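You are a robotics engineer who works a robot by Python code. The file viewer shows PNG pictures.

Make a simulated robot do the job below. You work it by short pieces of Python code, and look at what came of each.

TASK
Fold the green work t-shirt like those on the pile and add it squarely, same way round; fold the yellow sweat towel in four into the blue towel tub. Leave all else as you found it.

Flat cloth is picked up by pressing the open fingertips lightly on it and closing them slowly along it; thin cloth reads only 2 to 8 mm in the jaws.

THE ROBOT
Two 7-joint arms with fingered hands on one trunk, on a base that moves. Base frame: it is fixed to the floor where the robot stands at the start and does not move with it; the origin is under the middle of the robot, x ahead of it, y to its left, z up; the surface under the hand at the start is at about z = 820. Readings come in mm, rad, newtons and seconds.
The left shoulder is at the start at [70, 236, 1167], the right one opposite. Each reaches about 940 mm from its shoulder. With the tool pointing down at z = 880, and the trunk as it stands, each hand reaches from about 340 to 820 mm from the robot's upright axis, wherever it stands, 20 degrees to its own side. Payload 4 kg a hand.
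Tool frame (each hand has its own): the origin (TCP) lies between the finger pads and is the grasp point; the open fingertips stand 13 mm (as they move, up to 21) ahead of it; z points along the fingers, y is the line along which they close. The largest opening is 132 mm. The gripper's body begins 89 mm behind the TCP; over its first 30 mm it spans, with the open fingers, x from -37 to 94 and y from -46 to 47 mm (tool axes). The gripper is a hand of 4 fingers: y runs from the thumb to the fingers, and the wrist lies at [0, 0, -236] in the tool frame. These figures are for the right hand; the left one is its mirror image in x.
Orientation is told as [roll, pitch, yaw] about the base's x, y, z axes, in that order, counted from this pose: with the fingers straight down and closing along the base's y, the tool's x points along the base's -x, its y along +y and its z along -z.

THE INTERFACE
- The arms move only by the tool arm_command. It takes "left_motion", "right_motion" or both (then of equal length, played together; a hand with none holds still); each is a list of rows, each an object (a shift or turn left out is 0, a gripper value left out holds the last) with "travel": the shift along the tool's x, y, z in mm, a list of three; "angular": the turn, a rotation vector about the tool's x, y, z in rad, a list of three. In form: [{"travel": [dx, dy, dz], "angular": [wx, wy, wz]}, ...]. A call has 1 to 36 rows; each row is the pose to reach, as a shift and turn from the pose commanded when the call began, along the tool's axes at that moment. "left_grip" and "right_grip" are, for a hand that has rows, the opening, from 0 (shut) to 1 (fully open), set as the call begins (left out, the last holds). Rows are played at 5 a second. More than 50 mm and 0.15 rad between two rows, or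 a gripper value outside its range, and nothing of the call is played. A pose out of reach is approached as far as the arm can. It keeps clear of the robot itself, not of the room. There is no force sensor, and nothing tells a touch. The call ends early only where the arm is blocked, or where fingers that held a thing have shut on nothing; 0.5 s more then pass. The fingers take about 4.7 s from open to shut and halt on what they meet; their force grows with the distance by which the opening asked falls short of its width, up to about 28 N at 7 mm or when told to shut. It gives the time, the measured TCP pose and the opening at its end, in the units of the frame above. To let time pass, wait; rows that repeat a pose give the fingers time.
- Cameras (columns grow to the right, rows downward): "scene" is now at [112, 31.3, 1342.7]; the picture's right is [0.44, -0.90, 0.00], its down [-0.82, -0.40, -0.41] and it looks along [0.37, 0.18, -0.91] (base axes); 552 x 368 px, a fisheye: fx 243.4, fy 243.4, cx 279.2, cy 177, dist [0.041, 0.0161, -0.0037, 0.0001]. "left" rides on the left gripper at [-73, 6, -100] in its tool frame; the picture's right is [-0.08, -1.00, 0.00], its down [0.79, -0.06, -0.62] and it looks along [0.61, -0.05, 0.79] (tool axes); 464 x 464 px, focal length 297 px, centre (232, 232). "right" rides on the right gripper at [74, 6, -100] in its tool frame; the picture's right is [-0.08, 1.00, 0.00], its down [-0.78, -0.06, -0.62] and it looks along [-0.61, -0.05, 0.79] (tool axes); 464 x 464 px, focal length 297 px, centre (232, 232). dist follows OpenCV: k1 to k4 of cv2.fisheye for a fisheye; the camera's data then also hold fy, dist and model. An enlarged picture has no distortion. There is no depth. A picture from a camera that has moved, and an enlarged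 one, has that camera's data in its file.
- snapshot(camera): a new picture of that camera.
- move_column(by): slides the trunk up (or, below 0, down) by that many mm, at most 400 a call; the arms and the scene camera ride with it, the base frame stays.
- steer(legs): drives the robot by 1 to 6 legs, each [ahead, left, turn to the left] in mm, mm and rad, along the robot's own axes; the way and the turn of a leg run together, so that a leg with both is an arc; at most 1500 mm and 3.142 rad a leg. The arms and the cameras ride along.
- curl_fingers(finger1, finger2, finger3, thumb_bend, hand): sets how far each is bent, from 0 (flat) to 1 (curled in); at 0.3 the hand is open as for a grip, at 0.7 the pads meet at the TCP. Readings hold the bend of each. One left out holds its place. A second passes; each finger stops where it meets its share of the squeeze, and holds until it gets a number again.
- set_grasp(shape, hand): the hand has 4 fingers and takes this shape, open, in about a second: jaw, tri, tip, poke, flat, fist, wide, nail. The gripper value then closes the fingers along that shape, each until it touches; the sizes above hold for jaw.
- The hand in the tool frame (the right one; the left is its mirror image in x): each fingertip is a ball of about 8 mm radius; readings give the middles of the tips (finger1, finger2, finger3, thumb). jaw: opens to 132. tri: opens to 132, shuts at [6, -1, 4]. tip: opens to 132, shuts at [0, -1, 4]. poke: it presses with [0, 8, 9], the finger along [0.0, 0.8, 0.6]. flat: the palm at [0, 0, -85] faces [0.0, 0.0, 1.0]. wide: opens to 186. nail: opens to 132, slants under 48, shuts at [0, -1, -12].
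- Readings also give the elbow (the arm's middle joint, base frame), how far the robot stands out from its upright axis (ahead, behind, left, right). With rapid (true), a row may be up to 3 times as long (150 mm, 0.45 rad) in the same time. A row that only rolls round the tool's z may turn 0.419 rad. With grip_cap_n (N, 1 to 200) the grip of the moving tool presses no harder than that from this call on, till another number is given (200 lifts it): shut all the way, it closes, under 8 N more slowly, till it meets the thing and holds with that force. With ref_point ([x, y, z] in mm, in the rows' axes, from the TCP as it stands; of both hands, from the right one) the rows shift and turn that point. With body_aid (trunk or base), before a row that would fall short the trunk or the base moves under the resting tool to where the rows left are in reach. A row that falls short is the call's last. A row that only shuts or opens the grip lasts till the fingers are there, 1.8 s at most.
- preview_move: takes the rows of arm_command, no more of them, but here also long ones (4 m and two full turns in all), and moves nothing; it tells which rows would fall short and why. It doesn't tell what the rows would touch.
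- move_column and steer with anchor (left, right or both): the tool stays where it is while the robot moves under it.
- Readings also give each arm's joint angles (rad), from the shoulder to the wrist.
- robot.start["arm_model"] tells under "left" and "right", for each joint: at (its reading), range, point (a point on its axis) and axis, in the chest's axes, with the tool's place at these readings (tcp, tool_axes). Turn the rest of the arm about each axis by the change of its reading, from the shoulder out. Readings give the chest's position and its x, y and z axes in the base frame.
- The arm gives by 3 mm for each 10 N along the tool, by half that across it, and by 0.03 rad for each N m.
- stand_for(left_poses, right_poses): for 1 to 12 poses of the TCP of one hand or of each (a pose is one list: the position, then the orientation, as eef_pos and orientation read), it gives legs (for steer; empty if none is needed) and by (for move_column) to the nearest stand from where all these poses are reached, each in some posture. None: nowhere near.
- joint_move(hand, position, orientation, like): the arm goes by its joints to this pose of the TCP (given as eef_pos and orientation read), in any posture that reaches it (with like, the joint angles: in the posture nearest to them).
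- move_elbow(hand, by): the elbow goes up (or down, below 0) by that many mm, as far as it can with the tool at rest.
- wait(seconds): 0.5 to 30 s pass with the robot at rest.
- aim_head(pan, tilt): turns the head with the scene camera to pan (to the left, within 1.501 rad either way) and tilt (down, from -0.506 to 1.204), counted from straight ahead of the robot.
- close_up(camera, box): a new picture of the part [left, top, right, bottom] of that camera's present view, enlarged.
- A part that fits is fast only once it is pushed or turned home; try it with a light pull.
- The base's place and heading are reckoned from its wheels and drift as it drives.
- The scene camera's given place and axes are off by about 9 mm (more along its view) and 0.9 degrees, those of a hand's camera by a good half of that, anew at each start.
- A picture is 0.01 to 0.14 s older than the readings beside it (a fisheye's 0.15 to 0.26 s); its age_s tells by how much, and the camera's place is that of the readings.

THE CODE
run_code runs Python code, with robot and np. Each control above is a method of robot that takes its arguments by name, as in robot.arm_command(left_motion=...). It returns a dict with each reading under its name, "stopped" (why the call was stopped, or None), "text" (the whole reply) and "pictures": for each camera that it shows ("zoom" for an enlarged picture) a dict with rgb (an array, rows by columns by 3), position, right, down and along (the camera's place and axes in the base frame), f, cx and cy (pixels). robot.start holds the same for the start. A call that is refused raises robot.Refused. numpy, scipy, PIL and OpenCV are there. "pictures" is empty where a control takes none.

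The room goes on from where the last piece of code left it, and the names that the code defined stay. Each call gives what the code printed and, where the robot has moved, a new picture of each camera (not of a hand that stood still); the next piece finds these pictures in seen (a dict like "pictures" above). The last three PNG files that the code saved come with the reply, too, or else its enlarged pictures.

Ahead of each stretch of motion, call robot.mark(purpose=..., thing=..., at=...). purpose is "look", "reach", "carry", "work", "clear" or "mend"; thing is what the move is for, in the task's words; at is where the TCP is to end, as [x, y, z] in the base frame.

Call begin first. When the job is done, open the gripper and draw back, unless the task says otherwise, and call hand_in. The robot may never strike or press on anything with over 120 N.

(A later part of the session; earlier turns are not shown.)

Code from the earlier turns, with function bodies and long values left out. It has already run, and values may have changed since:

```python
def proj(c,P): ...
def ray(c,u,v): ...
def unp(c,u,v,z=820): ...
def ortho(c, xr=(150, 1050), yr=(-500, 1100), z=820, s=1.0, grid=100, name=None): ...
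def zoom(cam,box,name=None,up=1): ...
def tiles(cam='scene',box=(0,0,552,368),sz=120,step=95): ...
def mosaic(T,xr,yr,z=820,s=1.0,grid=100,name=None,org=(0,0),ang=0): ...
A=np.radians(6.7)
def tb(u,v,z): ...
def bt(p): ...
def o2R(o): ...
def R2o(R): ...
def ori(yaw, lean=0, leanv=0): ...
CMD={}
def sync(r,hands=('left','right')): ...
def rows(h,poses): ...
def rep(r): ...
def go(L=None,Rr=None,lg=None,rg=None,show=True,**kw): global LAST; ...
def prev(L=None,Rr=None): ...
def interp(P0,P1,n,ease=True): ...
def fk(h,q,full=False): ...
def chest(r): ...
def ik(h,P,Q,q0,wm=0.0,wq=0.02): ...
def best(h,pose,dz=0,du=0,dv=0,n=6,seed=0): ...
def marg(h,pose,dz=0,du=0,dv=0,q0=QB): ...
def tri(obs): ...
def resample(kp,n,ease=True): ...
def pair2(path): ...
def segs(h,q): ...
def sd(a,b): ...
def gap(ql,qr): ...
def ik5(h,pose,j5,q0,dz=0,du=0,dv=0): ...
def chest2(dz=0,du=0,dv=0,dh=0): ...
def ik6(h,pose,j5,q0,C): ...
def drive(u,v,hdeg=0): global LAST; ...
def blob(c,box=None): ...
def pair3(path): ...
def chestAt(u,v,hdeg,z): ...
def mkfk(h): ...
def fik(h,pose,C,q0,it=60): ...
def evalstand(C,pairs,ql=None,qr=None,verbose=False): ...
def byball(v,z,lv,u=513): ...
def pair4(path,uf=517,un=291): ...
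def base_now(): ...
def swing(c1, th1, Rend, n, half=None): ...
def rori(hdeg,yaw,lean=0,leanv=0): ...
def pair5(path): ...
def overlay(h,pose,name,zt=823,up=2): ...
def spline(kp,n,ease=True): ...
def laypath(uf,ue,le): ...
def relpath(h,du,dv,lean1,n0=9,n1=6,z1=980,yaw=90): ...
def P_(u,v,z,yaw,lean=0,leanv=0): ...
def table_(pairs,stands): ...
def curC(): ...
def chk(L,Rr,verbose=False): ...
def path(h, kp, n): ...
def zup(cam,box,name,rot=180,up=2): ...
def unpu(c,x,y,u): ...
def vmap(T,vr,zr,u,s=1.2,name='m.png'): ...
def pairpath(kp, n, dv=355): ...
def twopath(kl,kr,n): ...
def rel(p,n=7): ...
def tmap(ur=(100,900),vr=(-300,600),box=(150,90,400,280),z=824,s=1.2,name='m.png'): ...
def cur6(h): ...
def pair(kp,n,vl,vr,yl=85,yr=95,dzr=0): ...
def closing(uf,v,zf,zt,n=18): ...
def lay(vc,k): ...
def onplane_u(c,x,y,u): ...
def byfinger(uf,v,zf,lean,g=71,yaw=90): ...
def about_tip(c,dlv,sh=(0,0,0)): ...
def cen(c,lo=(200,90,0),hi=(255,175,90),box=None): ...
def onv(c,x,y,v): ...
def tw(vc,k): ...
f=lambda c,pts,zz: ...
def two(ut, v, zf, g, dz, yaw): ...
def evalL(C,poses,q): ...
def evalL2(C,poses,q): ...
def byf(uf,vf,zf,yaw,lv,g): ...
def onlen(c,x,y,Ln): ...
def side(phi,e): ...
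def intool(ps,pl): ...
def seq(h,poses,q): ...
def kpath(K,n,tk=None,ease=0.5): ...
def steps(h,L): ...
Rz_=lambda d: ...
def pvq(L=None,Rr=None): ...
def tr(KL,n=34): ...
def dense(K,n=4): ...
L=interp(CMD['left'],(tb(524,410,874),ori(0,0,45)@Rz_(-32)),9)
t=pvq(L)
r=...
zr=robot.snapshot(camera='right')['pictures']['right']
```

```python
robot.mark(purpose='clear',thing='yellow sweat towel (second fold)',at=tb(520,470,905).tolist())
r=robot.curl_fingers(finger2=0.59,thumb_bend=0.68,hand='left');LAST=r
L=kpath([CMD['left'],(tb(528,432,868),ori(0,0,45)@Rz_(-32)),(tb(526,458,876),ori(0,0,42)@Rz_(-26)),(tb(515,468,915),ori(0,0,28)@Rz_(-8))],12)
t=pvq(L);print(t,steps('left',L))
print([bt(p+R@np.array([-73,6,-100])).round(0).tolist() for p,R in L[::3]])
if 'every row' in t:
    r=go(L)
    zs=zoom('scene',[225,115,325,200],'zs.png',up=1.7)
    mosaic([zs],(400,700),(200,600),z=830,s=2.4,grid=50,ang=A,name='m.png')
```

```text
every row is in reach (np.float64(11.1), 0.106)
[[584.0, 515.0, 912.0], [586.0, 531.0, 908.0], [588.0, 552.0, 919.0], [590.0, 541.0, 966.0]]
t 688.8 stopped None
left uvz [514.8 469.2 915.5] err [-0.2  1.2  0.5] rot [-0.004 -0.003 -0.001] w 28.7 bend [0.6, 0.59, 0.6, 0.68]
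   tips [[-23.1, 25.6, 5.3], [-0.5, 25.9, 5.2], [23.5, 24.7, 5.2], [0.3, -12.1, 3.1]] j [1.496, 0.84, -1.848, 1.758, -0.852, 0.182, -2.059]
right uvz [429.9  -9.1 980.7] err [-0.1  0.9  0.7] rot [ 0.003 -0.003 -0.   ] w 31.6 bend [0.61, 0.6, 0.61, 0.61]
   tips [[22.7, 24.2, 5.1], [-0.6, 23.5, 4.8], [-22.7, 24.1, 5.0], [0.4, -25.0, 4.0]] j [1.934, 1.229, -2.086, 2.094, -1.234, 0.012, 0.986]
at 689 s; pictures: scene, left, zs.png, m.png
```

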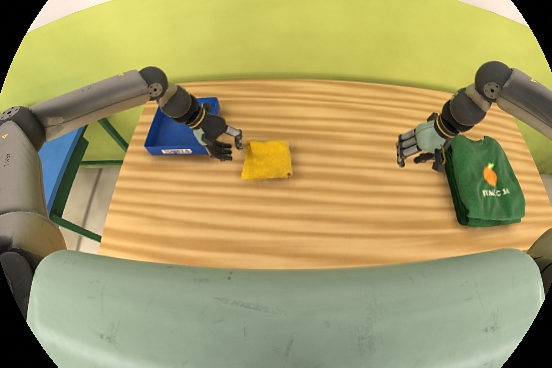

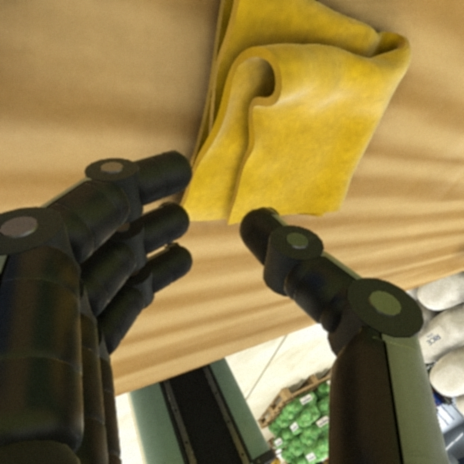

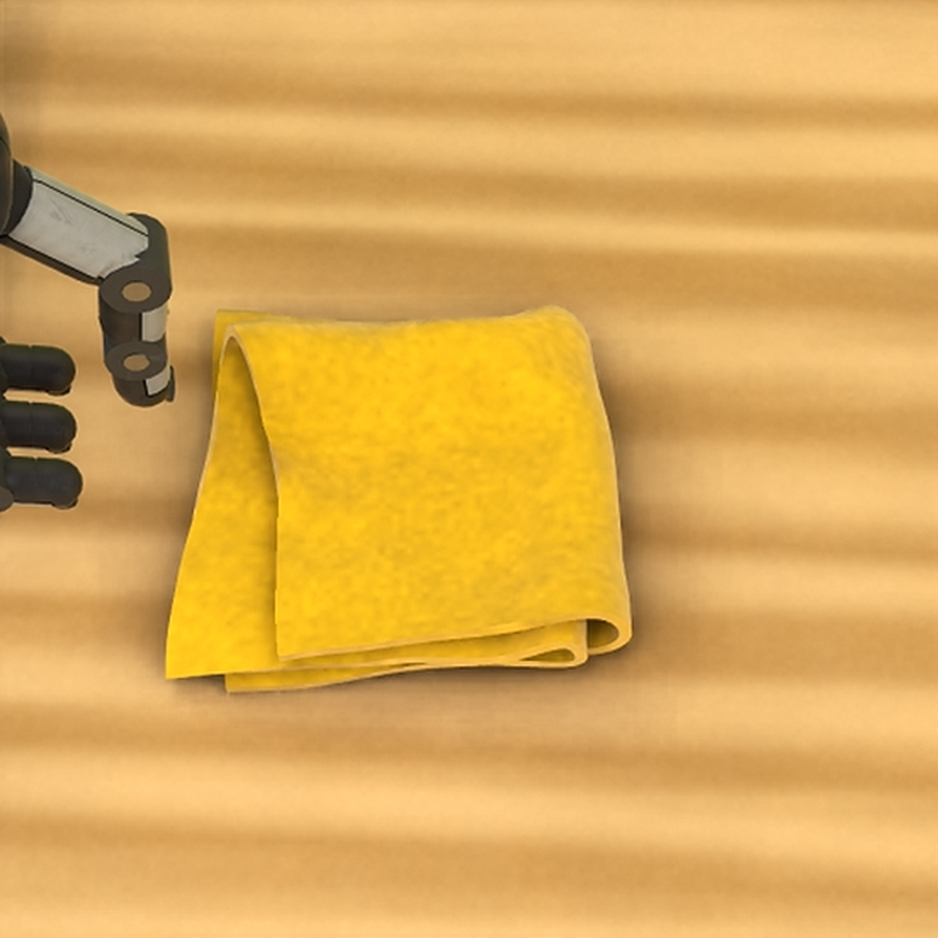

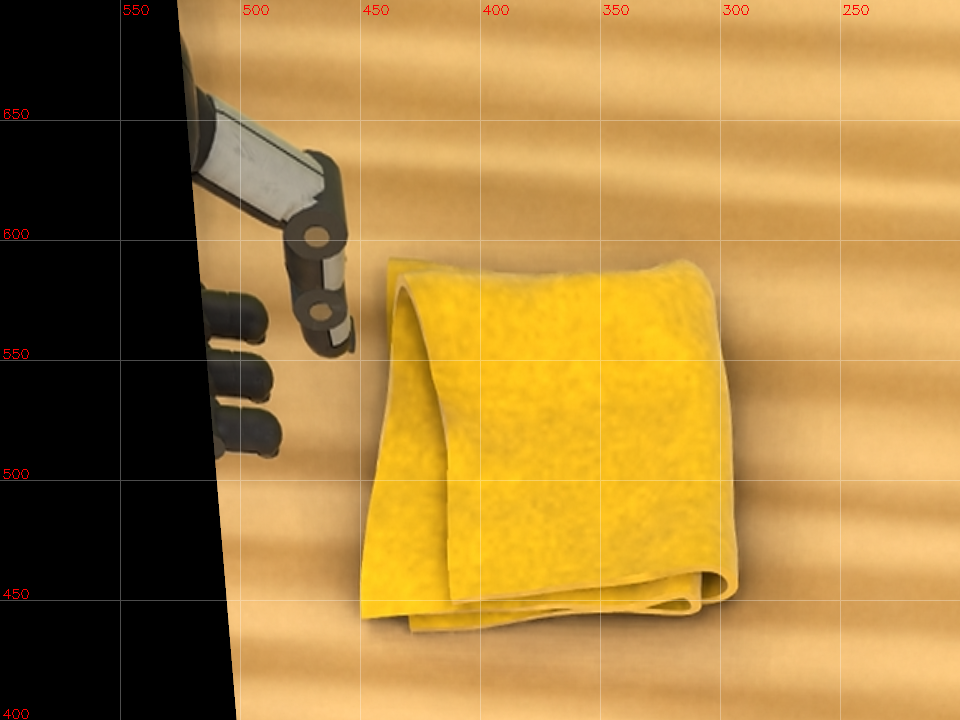

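```python
cl=seen['left']
zs=zoom('scene',[232,130,302,190],'zs.png',up=1.7)
zl=zoom('left',[170,0,430,240],'zl.png',up=2)
mosaic([zl],(400,700),(200,600),z=832,s=2.4,grid=50,ang=A,name='m.png');
```

```text
at 689 s; pictures: zs.png, zl.png, m.png
```

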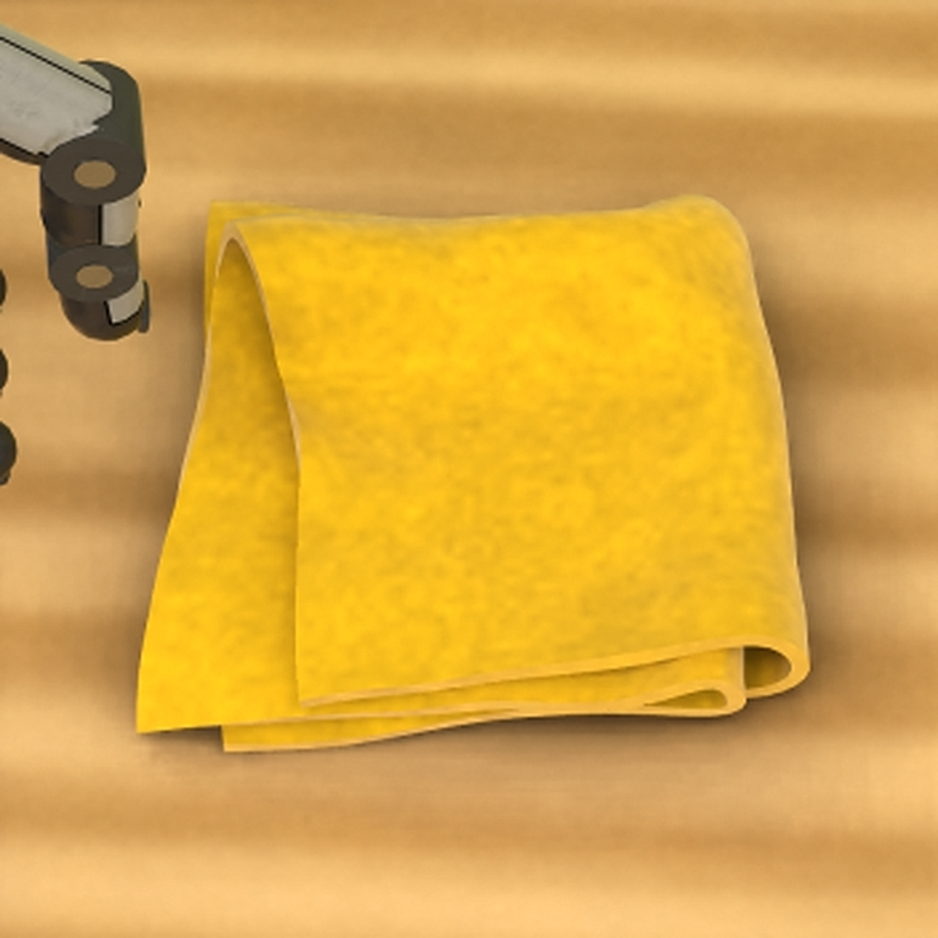

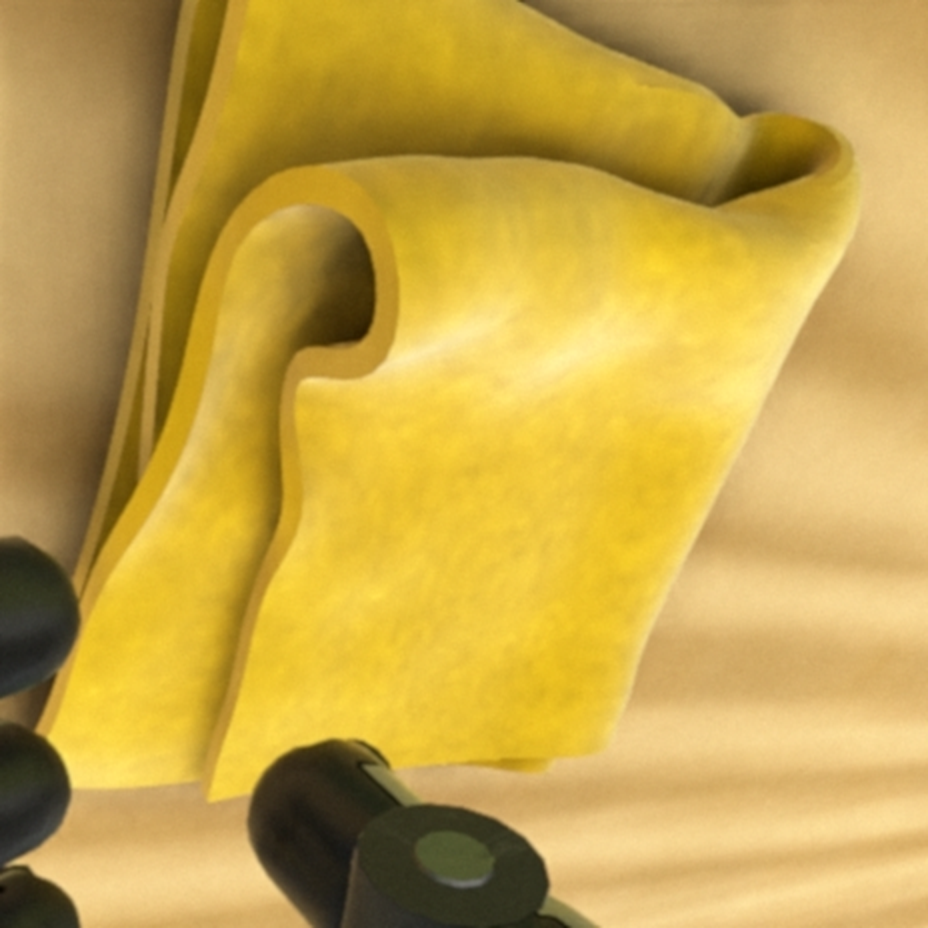

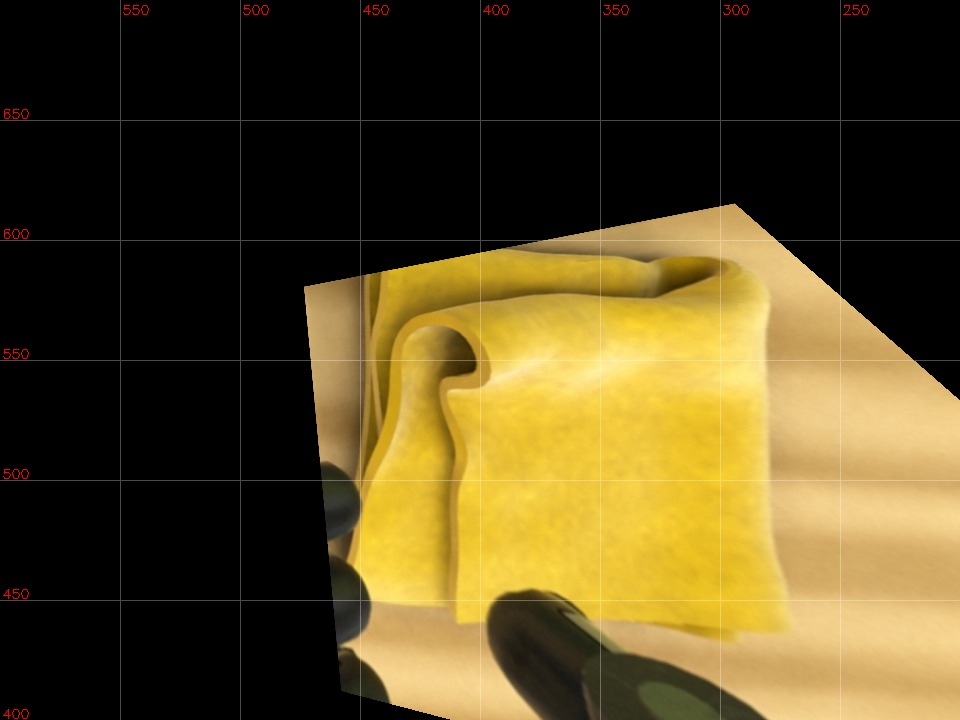

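```python
robot.mark(purpose='work',thing='yellow sweat towel (even up the top layer)',at=tb(477,433,841).tolist())
L=kpath([CMD['left'],P_(488,435,885,-5,0,13),P_(476,422,855,-5,0,7),P_(476,422,841.5,-5,0,7)],13,[0,0.45,0.78,1])
t=pvq(L);print(t,steps('left',L))
r=go(L,lg=0.295)
zoom('left',[120,100,360,320],'zl0.png',up=1.6)
zs=zoom('scene',[232,130,302,190],'zs.png',up=1.7)
```

```text
every row is in reach (np.float64(11.2), 0.069)
t 691.8 stopped None
left uvz [476.3 422.3 844. ] err [0.3 0.3 2.5] rot [-0.001 -0.003  0.003] w 38.4 bend [0.59, 0.59, 0.59, 0.58]
   tips [[-23.3, 26.7, 4.7], [0.1, 26.6, 5.3], [23.1, 26.5, 4.6], [-0.7, -29.0, 4.7]] j [1.494, 0.466, -1.986, 1.723, -1.014, -0.101, -1.976]
right uvz [429.6  -9.7 980.6] err [-0.4  0.3  0.6] rot [ 0.003 -0.003 -0.   ] w 31.6 bend [0.61, 0.6, 0.61, 0.61]
   tips [[22.7, 24.2, 5.1], [-0.6, 23.5, 4.8], [-22.7, 24.1, 5.0], [0.4, -25.0, 4.0]] j [1.963, 1.222, -2.124, 2.094, -1.218, 0.017, 0.99]
at 692 s; pictures: scene, left, zl0.png, zs.png
```

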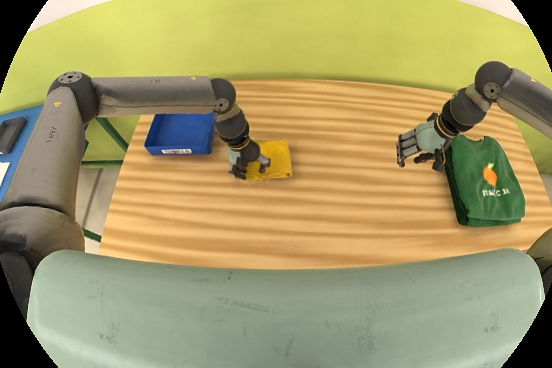

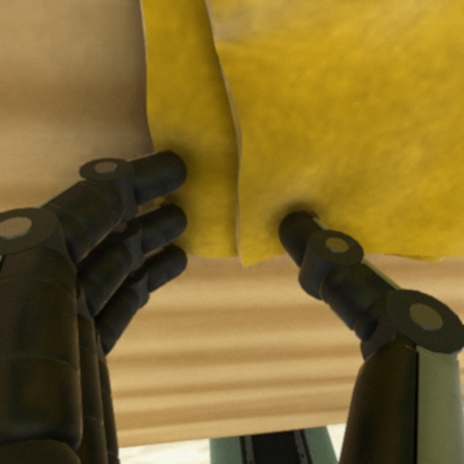

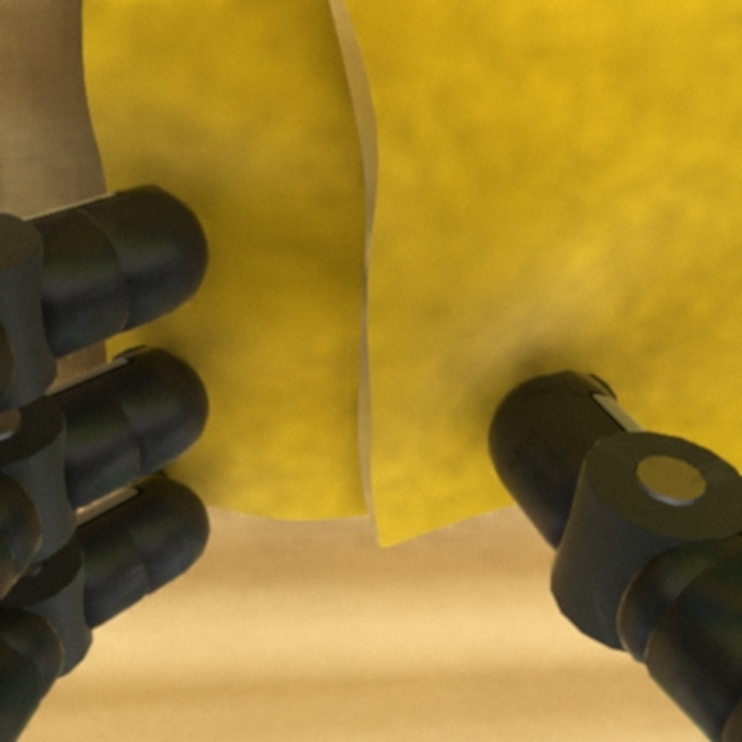

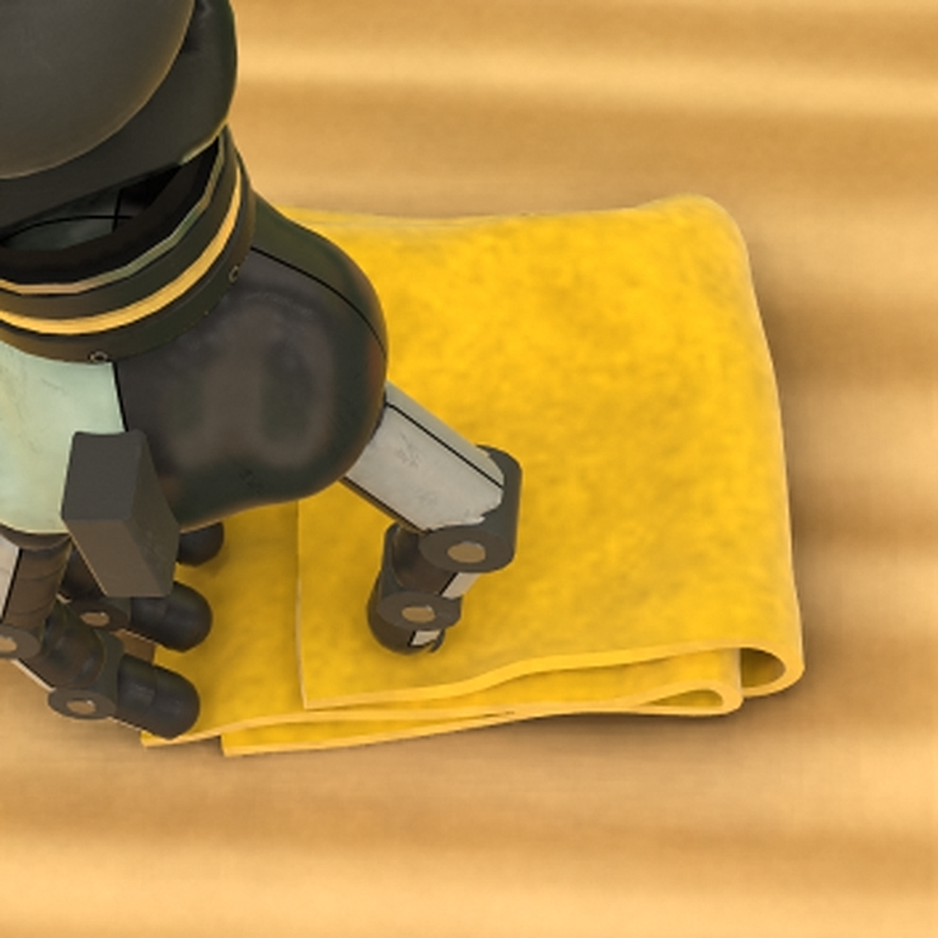

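```python
L=[P_(476+0.087*s,422+s,842.3,-5,0,7+0.48*s) for s in [0.8,3.2,5.9,8.6,10.3,10.5]]
r=go(L,lg=0.135)
zoom('left',[120,100,360,320],'zl0.png',up=1.6)
zs=zoom('scene',[232,130,302,190],'zs.png',up=1.7)
```

```text
t 693.5 stopped None
left uvz [477.5 432.  844.3] err [ 0.6 -0.5  2. ] rot [-0.002  0.001 -0.004] w 13.8 bend [0.68, 0.65, 0.68, 0.67]
   tips [[-23.5, 12.9, 4.2], [0.5, 15.5, 5.2], [23.3, 12.5, 3.9], [-0.2, -10.6, 1.1]] j [1.48, 0.562, -1.981, 1.751, -0.934, -0.075, -2.065]
right uvz [429.7  -9.7 980.6] err [-0.3  0.3  0.6] rot [ 0.003 -0.003 -0.   ] w 31.6 bend [0.61, 0.6, 0.61, 0.61]
   tips [[22.7, 24.2, 5.1], [-0.6, 23.5, 4.8], [-22.7, 24.1, 5.0], [0.4, -25.0, 4.0]] j [1.965, 1.222, -2.124, 2.094, -1.218, 0.017, 0.99]
at 694 s; pictures: scene, left, zl0.png, zs.png
```

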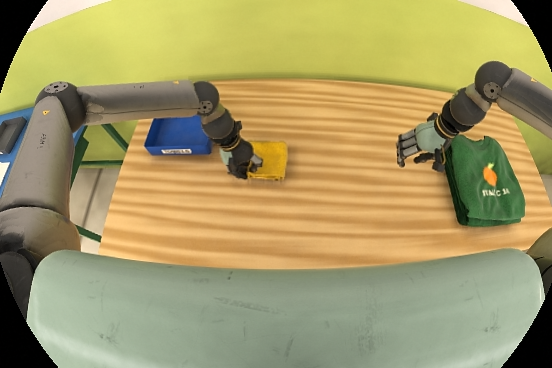

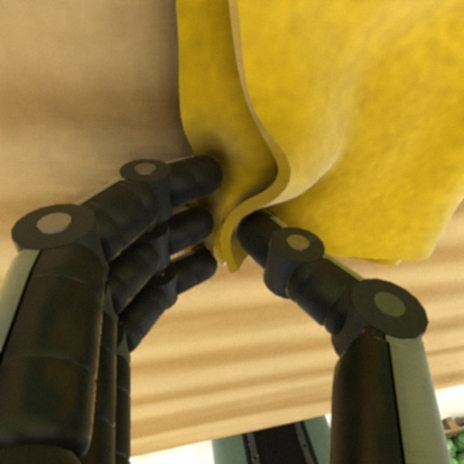

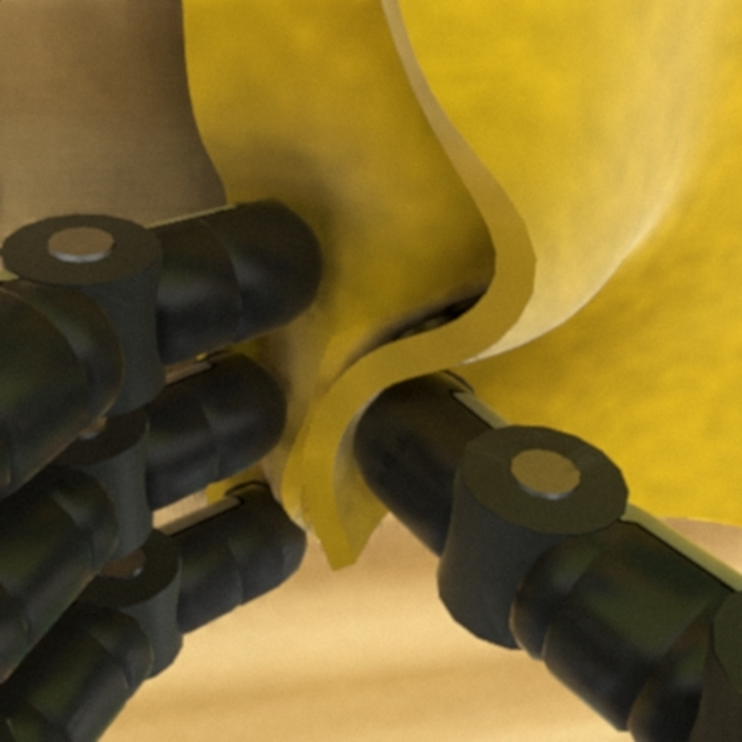

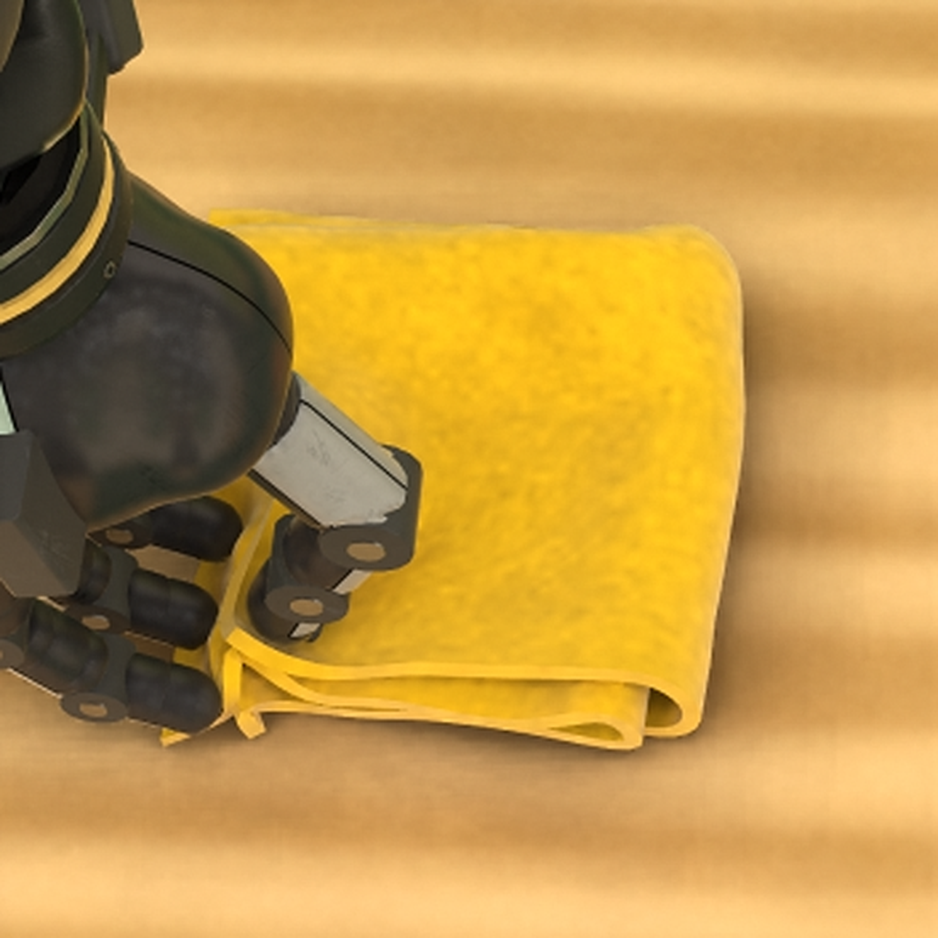

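```python
robot.mark(purpose='clear',thing='yellow sweat towel',at=tb(478,436,880).tolist())
L=kpath([CMD['left'],P_(477,435,858,-5,0,12),P_(482,425,890,-3,0,8)],6)
r=go(L,show=False)
robot.mark(purpose='reach',thing='yellow sweat towel (folded edge)',at=tb(518,333,840).tolist())
L=kpath([CMD['left'],P_(500,375,905,0,0,0),P_(518,330,895,2,0,-9)],10)
t=pvq(L);print(t,steps('left',L))
r=go(L,lg=0.425)
zs=zoom('scene',[232,130,312,195],'zs.png',up=1.7)
mosaic([zs],(400,700),(200,600),z=830,s=2.4,grid=50,ang=A,name='m.png');
```

```text
every row is in reach (np.float64(12.8), 0.039)
t 697.8 stopped None
left uvz [517.8 330.1 895.1] err [-0.2  0.1  0.1] rot [-0.007  0.    -0.003] w 55.6 bend [0.53, 0.53, 0.53, 0.53]
   tips [[-23.6, 36.8, 5.5], [-0.6, 36.2, 4.6], [23.1, 36.6, 4.6], [0.3, -36.8, 3.4]] j [1.653, -0.07, -2.091, 1.311, -1.227, 0.182, -1.705]
right uvz [429.9  -9.6 980.4] err [-0.1  0.4  0.4] rot [ 0.003 -0.003 -0.   ] w 31.6 bend [0.61, 0.6, 0.61, 0.61]
   tips [[22.7, 24.2, 5.1], [-0.6, 23.5, 4.8], [-22.7, 24.1, 5.0], [0.4, -25.0, 4.0]] j [1.962, 1.22, -2.126, 2.098, -1.216, 0.014, 0.993]
at 698 s; pictures: scene, left, zs.png, m.png
```

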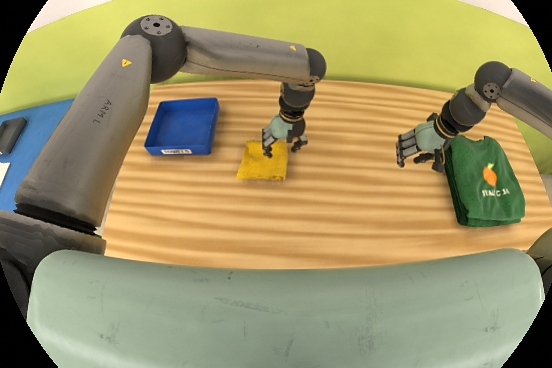

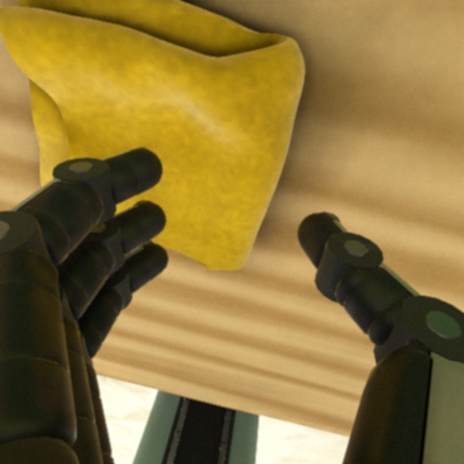

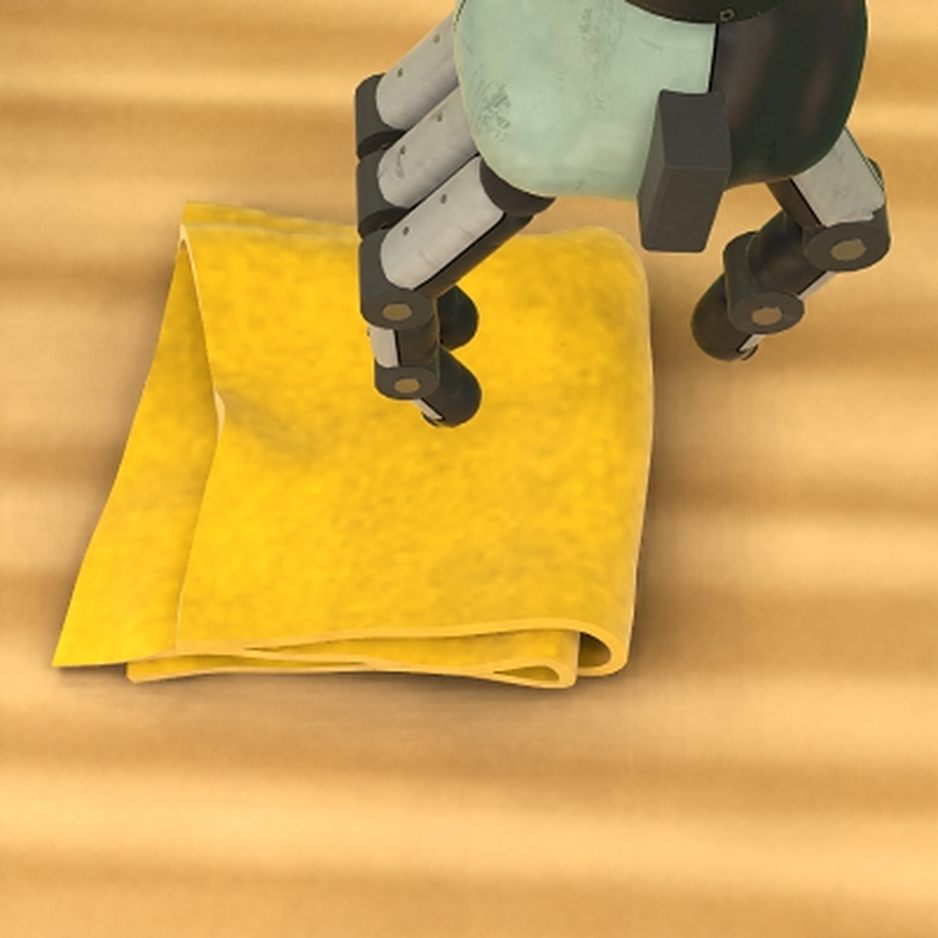

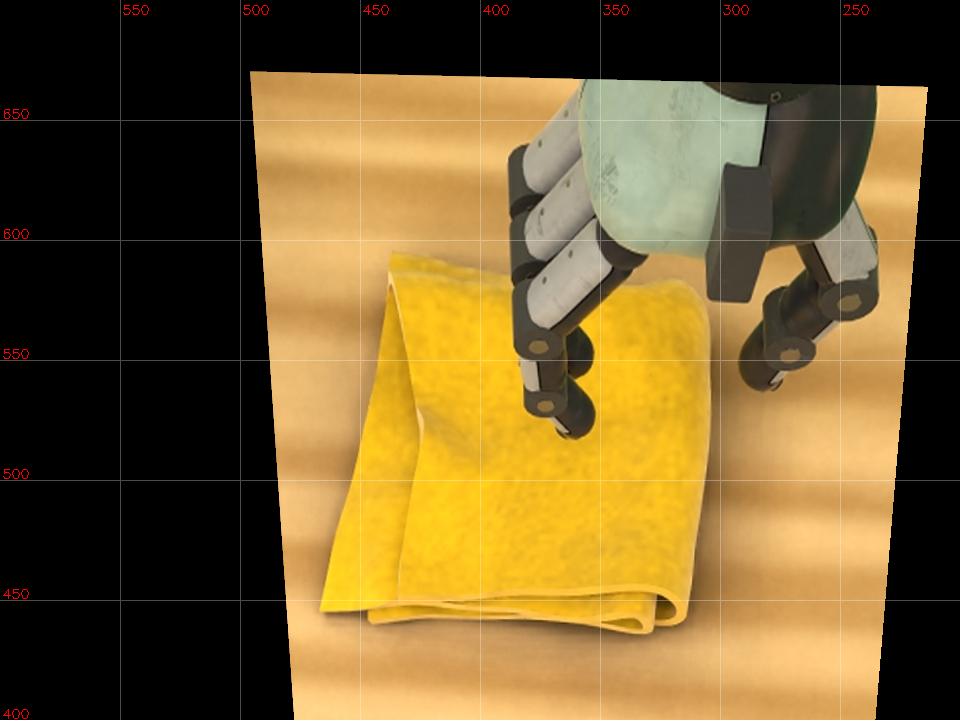

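```python
print(f(seen['left'],[(304,70),(293,130),(272,200),(248,262)],830))
uf,vf=519,370
robot.mark(purpose='reach',thing='yellow sweat towel (folded edge)',at=tb(518,357,841).tolist())
p0=byf(uf,vf,839.7,-3,-10.5,36.5);print(p0)
L=kpath([CMD['left'],P_(*(p0+[0,0,14,0,0,0])),P_(*p0)],7,[0,0.6,1])
gs=[34,31.2,28.4,25.6,22.8,20,17.2,14.5,12.8,12.5,12.5]
L2=[P_(*byf(uf,vf,839.7,-3,-min(16,np.degrees(np.arcsin(13.2/(2*g)))),g)) for g in gs]
t=pvq(L+L2);print(t)
if 'every row' in t:
    r=go(L)
    zoom('left',[100,80,380,330],'zl0.png',up=1.5)
    r=go(L2,lg=0.03)
    zoom('left',[100,80,380,330],'zl.png',up=1.8)
    zs=zoom('scene',[232,130,312,195],'zs.png',up=1.7)
```

```text
[[568.0, 310.0], [539.0, 308.0], [494.0, 311.0], [437.0, 318.0]]
[517.0897376  333.24920261 837.97379364  -3.           0.
 -10.5       ]
every row is in reach
t 699.4 stopped None
left uvz [517.2 332.6 840.4] err [ 0.2 -0.6  2.4] rot [-0.    -0.001 -0.004] w 55.9 bend [0.53, 0.53, 0.53, 0.53]
   tips [[-23.5, 35.9, 4.9], [-0.6, 36.2, 4.6], [23.1, 36.6, 4.6], [0.3, -36.8, 3.4]] j [1.557, -0.141, -2.183, 1.183, -1.173, 0.168, -1.819]
right uvz [429.7  -9.7 980.7] err [-0.3  0.3  0.7] rot [ 0.003 -0.003 -0.   ] w 31.6 bend [0.61, 0.6, 0.61, 0.61]
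   tips [[22.7, 24.2, 5.1], [-0.6, 23.5, 4.8], [-22.7, 24.1, 5.0], [0.4, -25.0, 4.0]] j [1.962, 1.22, -2.126, 2.098, -1.216, 0.014, 0.993]
t 702.0 stopped None
left uvz [519.2 356.2 842.2] err [ 0.9 -0.5  1.1] rot [-0.    -0.005 -0.002] w 11.4 bend [0.71, 0.68, 0.71, 0.66]
   tips [[-22.6, 6.8, 3.2], [-0.2, 12.4, 4.2], [23.0, 5.6, 3.4], [-0.8, -13.2, 1.7]] j [1.559, -0.175, -2.225, 1.154, -1.236, 0.18, -1.824]
right uvz [429.9  -9.5 980.5] err [-0.1  0.5  0.5] rot [ 0.003 -0.003 -0.   ] w 31.6 bend [0.61, 0.6, 0.61, 0.61]
   tips [[22.7, 24.2, 5.1], [-0.6, 23.5, 4.8], [-22.7, 24.1, 5.0], [0.4, -25.0, 4.0]] j [1.962, 1.22, -2.126, 2.096, -1.216, 0.014, 0.993]
at 702 s; pictures: scene, left, zl0.png, zl.png, zs.png
```

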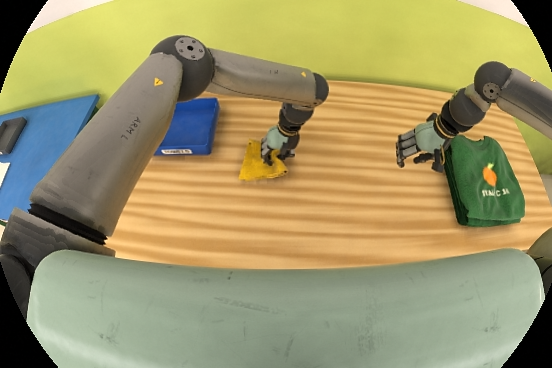

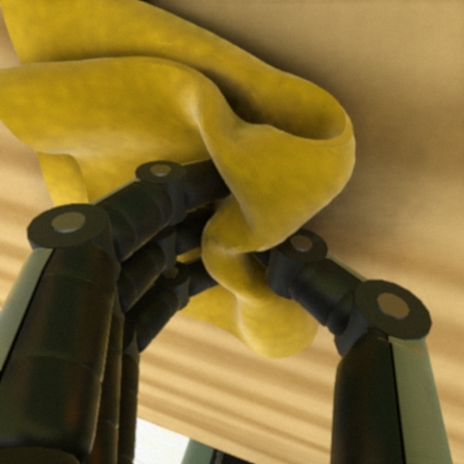

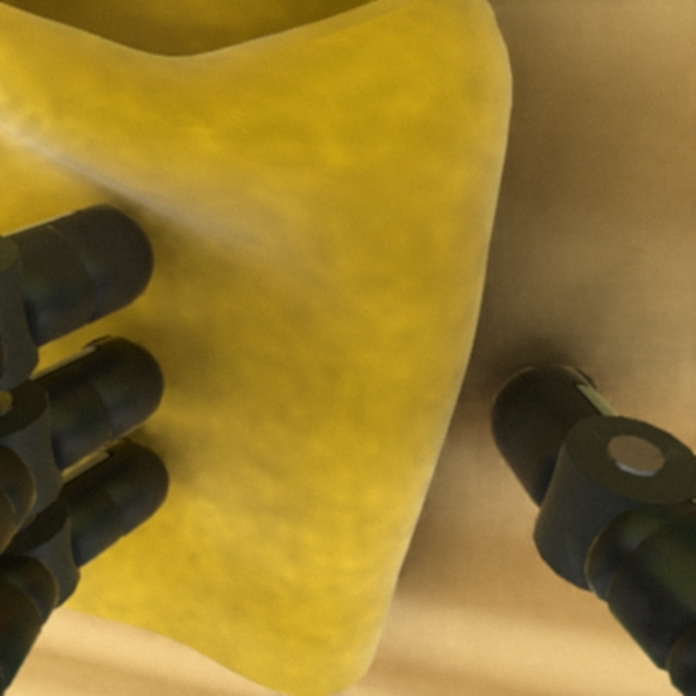

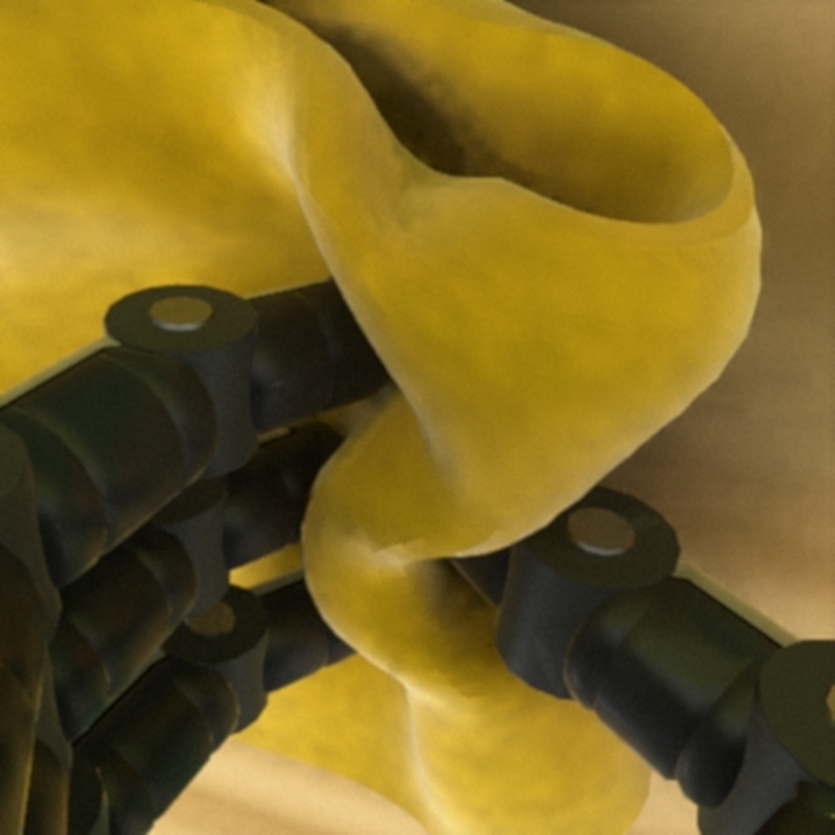

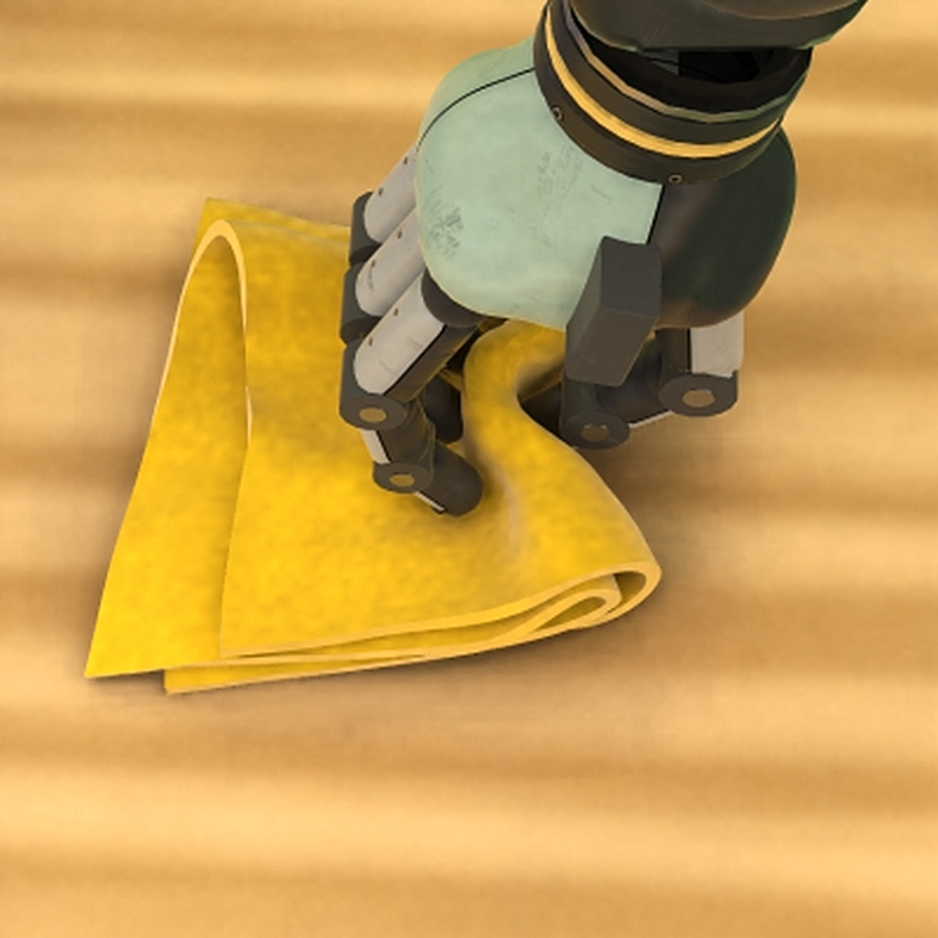

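```python
L=kpath([CMD['left'],P_(520,372,895,-3,0,-10),P_(535,425,985,-2,0,-3),P_(570,505,1025,0,0,0)],17)
t=pvq(L);print(t,steps('left',L))
if 'every row' in t:
    robot.mark(purpose='carry',thing='yellow sweat towel',at=tb(660,648,855).tolist())
    r=go(L)
    zoom('left',[0,0,464,400],'zl.png',up=1.8)
    zs=zoom('scene',[140,70,280,180],'zs.png',up=1.8)
    mosaic([zs],(500,820),(500,860),z=878,s=2.4,grid=50,ang=A,name='m.png');
```

```text
every row is in reach (np.float64(26.4), 0.029)
t 705.9 stopped None
left uvz [ 569.9  505.4 1025. ] err [-0.1  0.4 -0. ] rot [-0.     0.002  0.   ] w 7.5 bend [0.71, 0.68, 0.72, 0.67]
   tips [[-22.9, 5.8, 4.2], [0.9, 12.1, 5.6], [22.9, 4.4, 3.1], [0.2, -13.8, 2.7]] j [1.923, 0.478, -2.059, 1.583, -1.243, 0.305, -2.04]
right uvz [429.9  -9.3 980.6] err [-0.1  0.7  0.6] rot [ 0.003 -0.003 -0.   ] w 31.6 bend [0.61, 0.6, 0.61, 0.61]
   tips [[22.7, 24.2, 5.1], [-0.6, 23.5, 4.8], [-22.7, 24.1, 5.0], [0.4, -25.0, 4.0]] j [1.962, 1.223, -2.126, 2.096, -1.216, 0.014, 0.99]
at 707 s; pictures: scene, left, zl.png, zs.png, m.png
```

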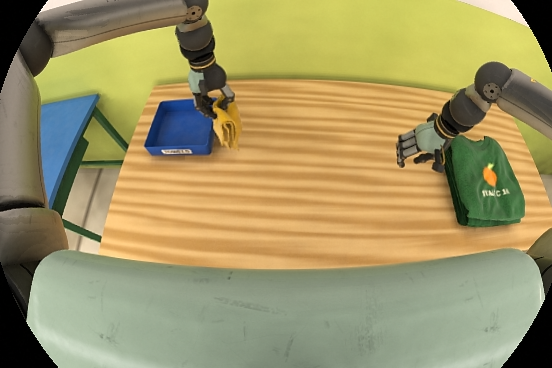

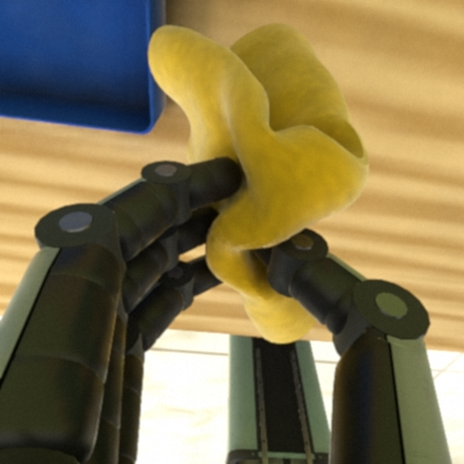

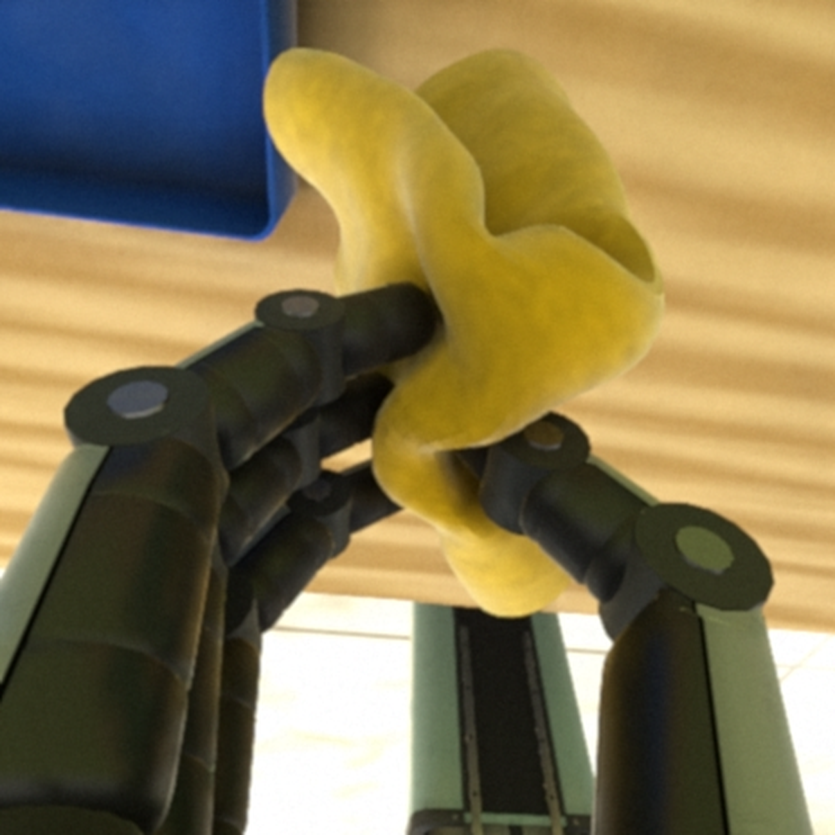

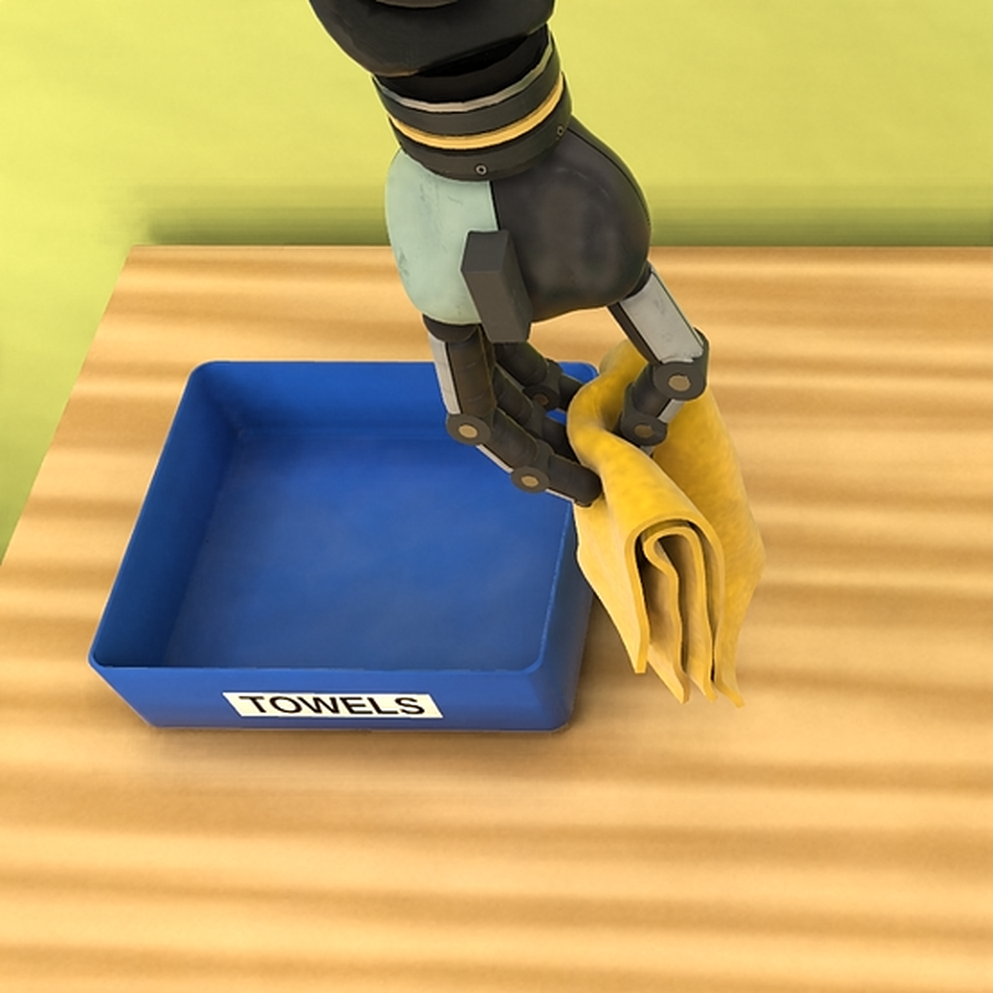

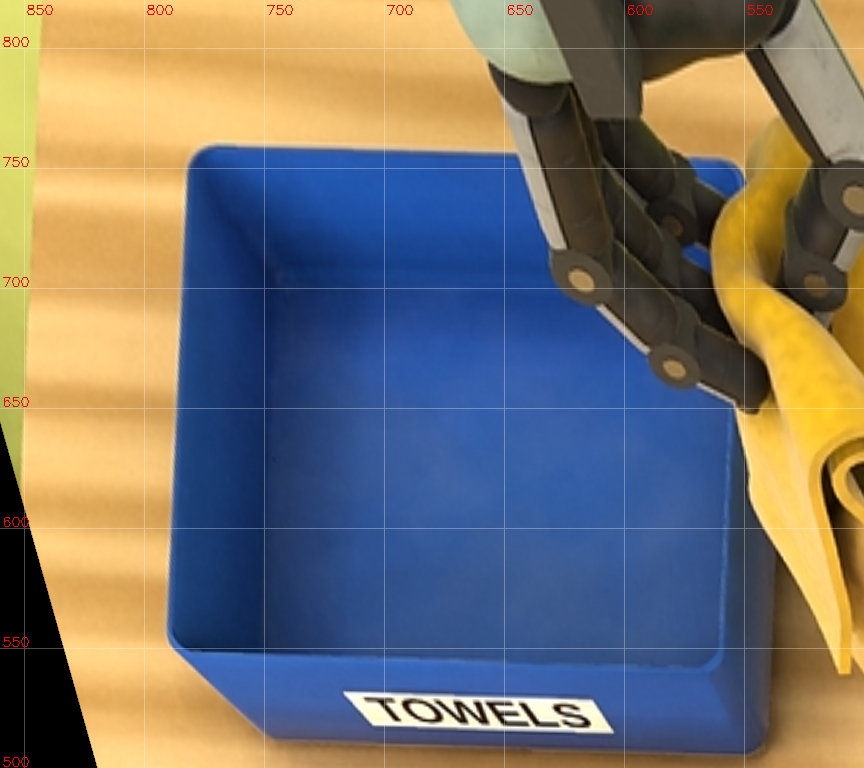

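```python
K=[CMD['left'],P_(630,650,1036,-1,0,0),P_(659,785,1030,-2,0,0),P_(662,840,1000,-2,0,0),P_(662,830,968,-2,0,-2),P_(661,785,940,-2,0,-7)]
L=kpath(K,26,[0,0.3,0.55,0.72,0.84,1])
Lb=kpath([L[-1],P_(659,725,900,-2,0,-14),P_(657,680,872,-2,0,-19),P_(656,652,860,-2,0,-20)],10)
t=pvq(L+Lb);print(t,steps('left',L))
if 'every row' in t:
    robot.mark(purpose='carry',thing='yellow sweat towel',at=tb(656,652,860).tolist())
    r=robot.curl_fingers(finger1=0.665,finger3=0.665,finger2=0.73,thumb_bend=0.72,hand='left');LAST=r;print(r['left_fingertips'])
    r=go(L)
    zs=zoom('scene',[120,70,250,180],'zs.png',up=1.8)
```

```text
every row is in reach (np.float64(28.3), 0.018)
[[-22.5, 14.4, 4.4], [0.5, 12.4, 4.9], [23.6, 14.7, 4.9], [-0.3, -14.6, 3.7]]
t 714.5 stopped None
left uvz [661.8 786.2 939.4] err [ 0.8  1.2 -0.6] rot [-0.    -0.002 -0.   ] w 21.4 bend [0.66, 0.67, 0.66, 0.68]
   tips [[-22.9, 15.5, 5.0], [-0.4, 13.7, 6.5], [22.7, 14.8, 6.3], [-0.3, -14.6, 3.7]] j [1.712, 0.532, -2.358, 0.829, -1.131, 0.443, -2.789]
right uvz [430.2  -8.9 980.7] err [0.2 1.1 0.7] rot [ 0.003 -0.003 -0.   ] w 31.6 bend [0.61, 0.6, 0.61, 0.61]
   tips [[22.7, 24.2, 5.1], [-0.6, 23.5, 4.8], [-22.7, 24.1, 5.0], [0.4, -25.0, 4.0]] j [1.965, 1.223, -2.124, 2.098, -1.22, 0.017, 0.99]
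at 715 s; pictures: scene, left, zs.png
```

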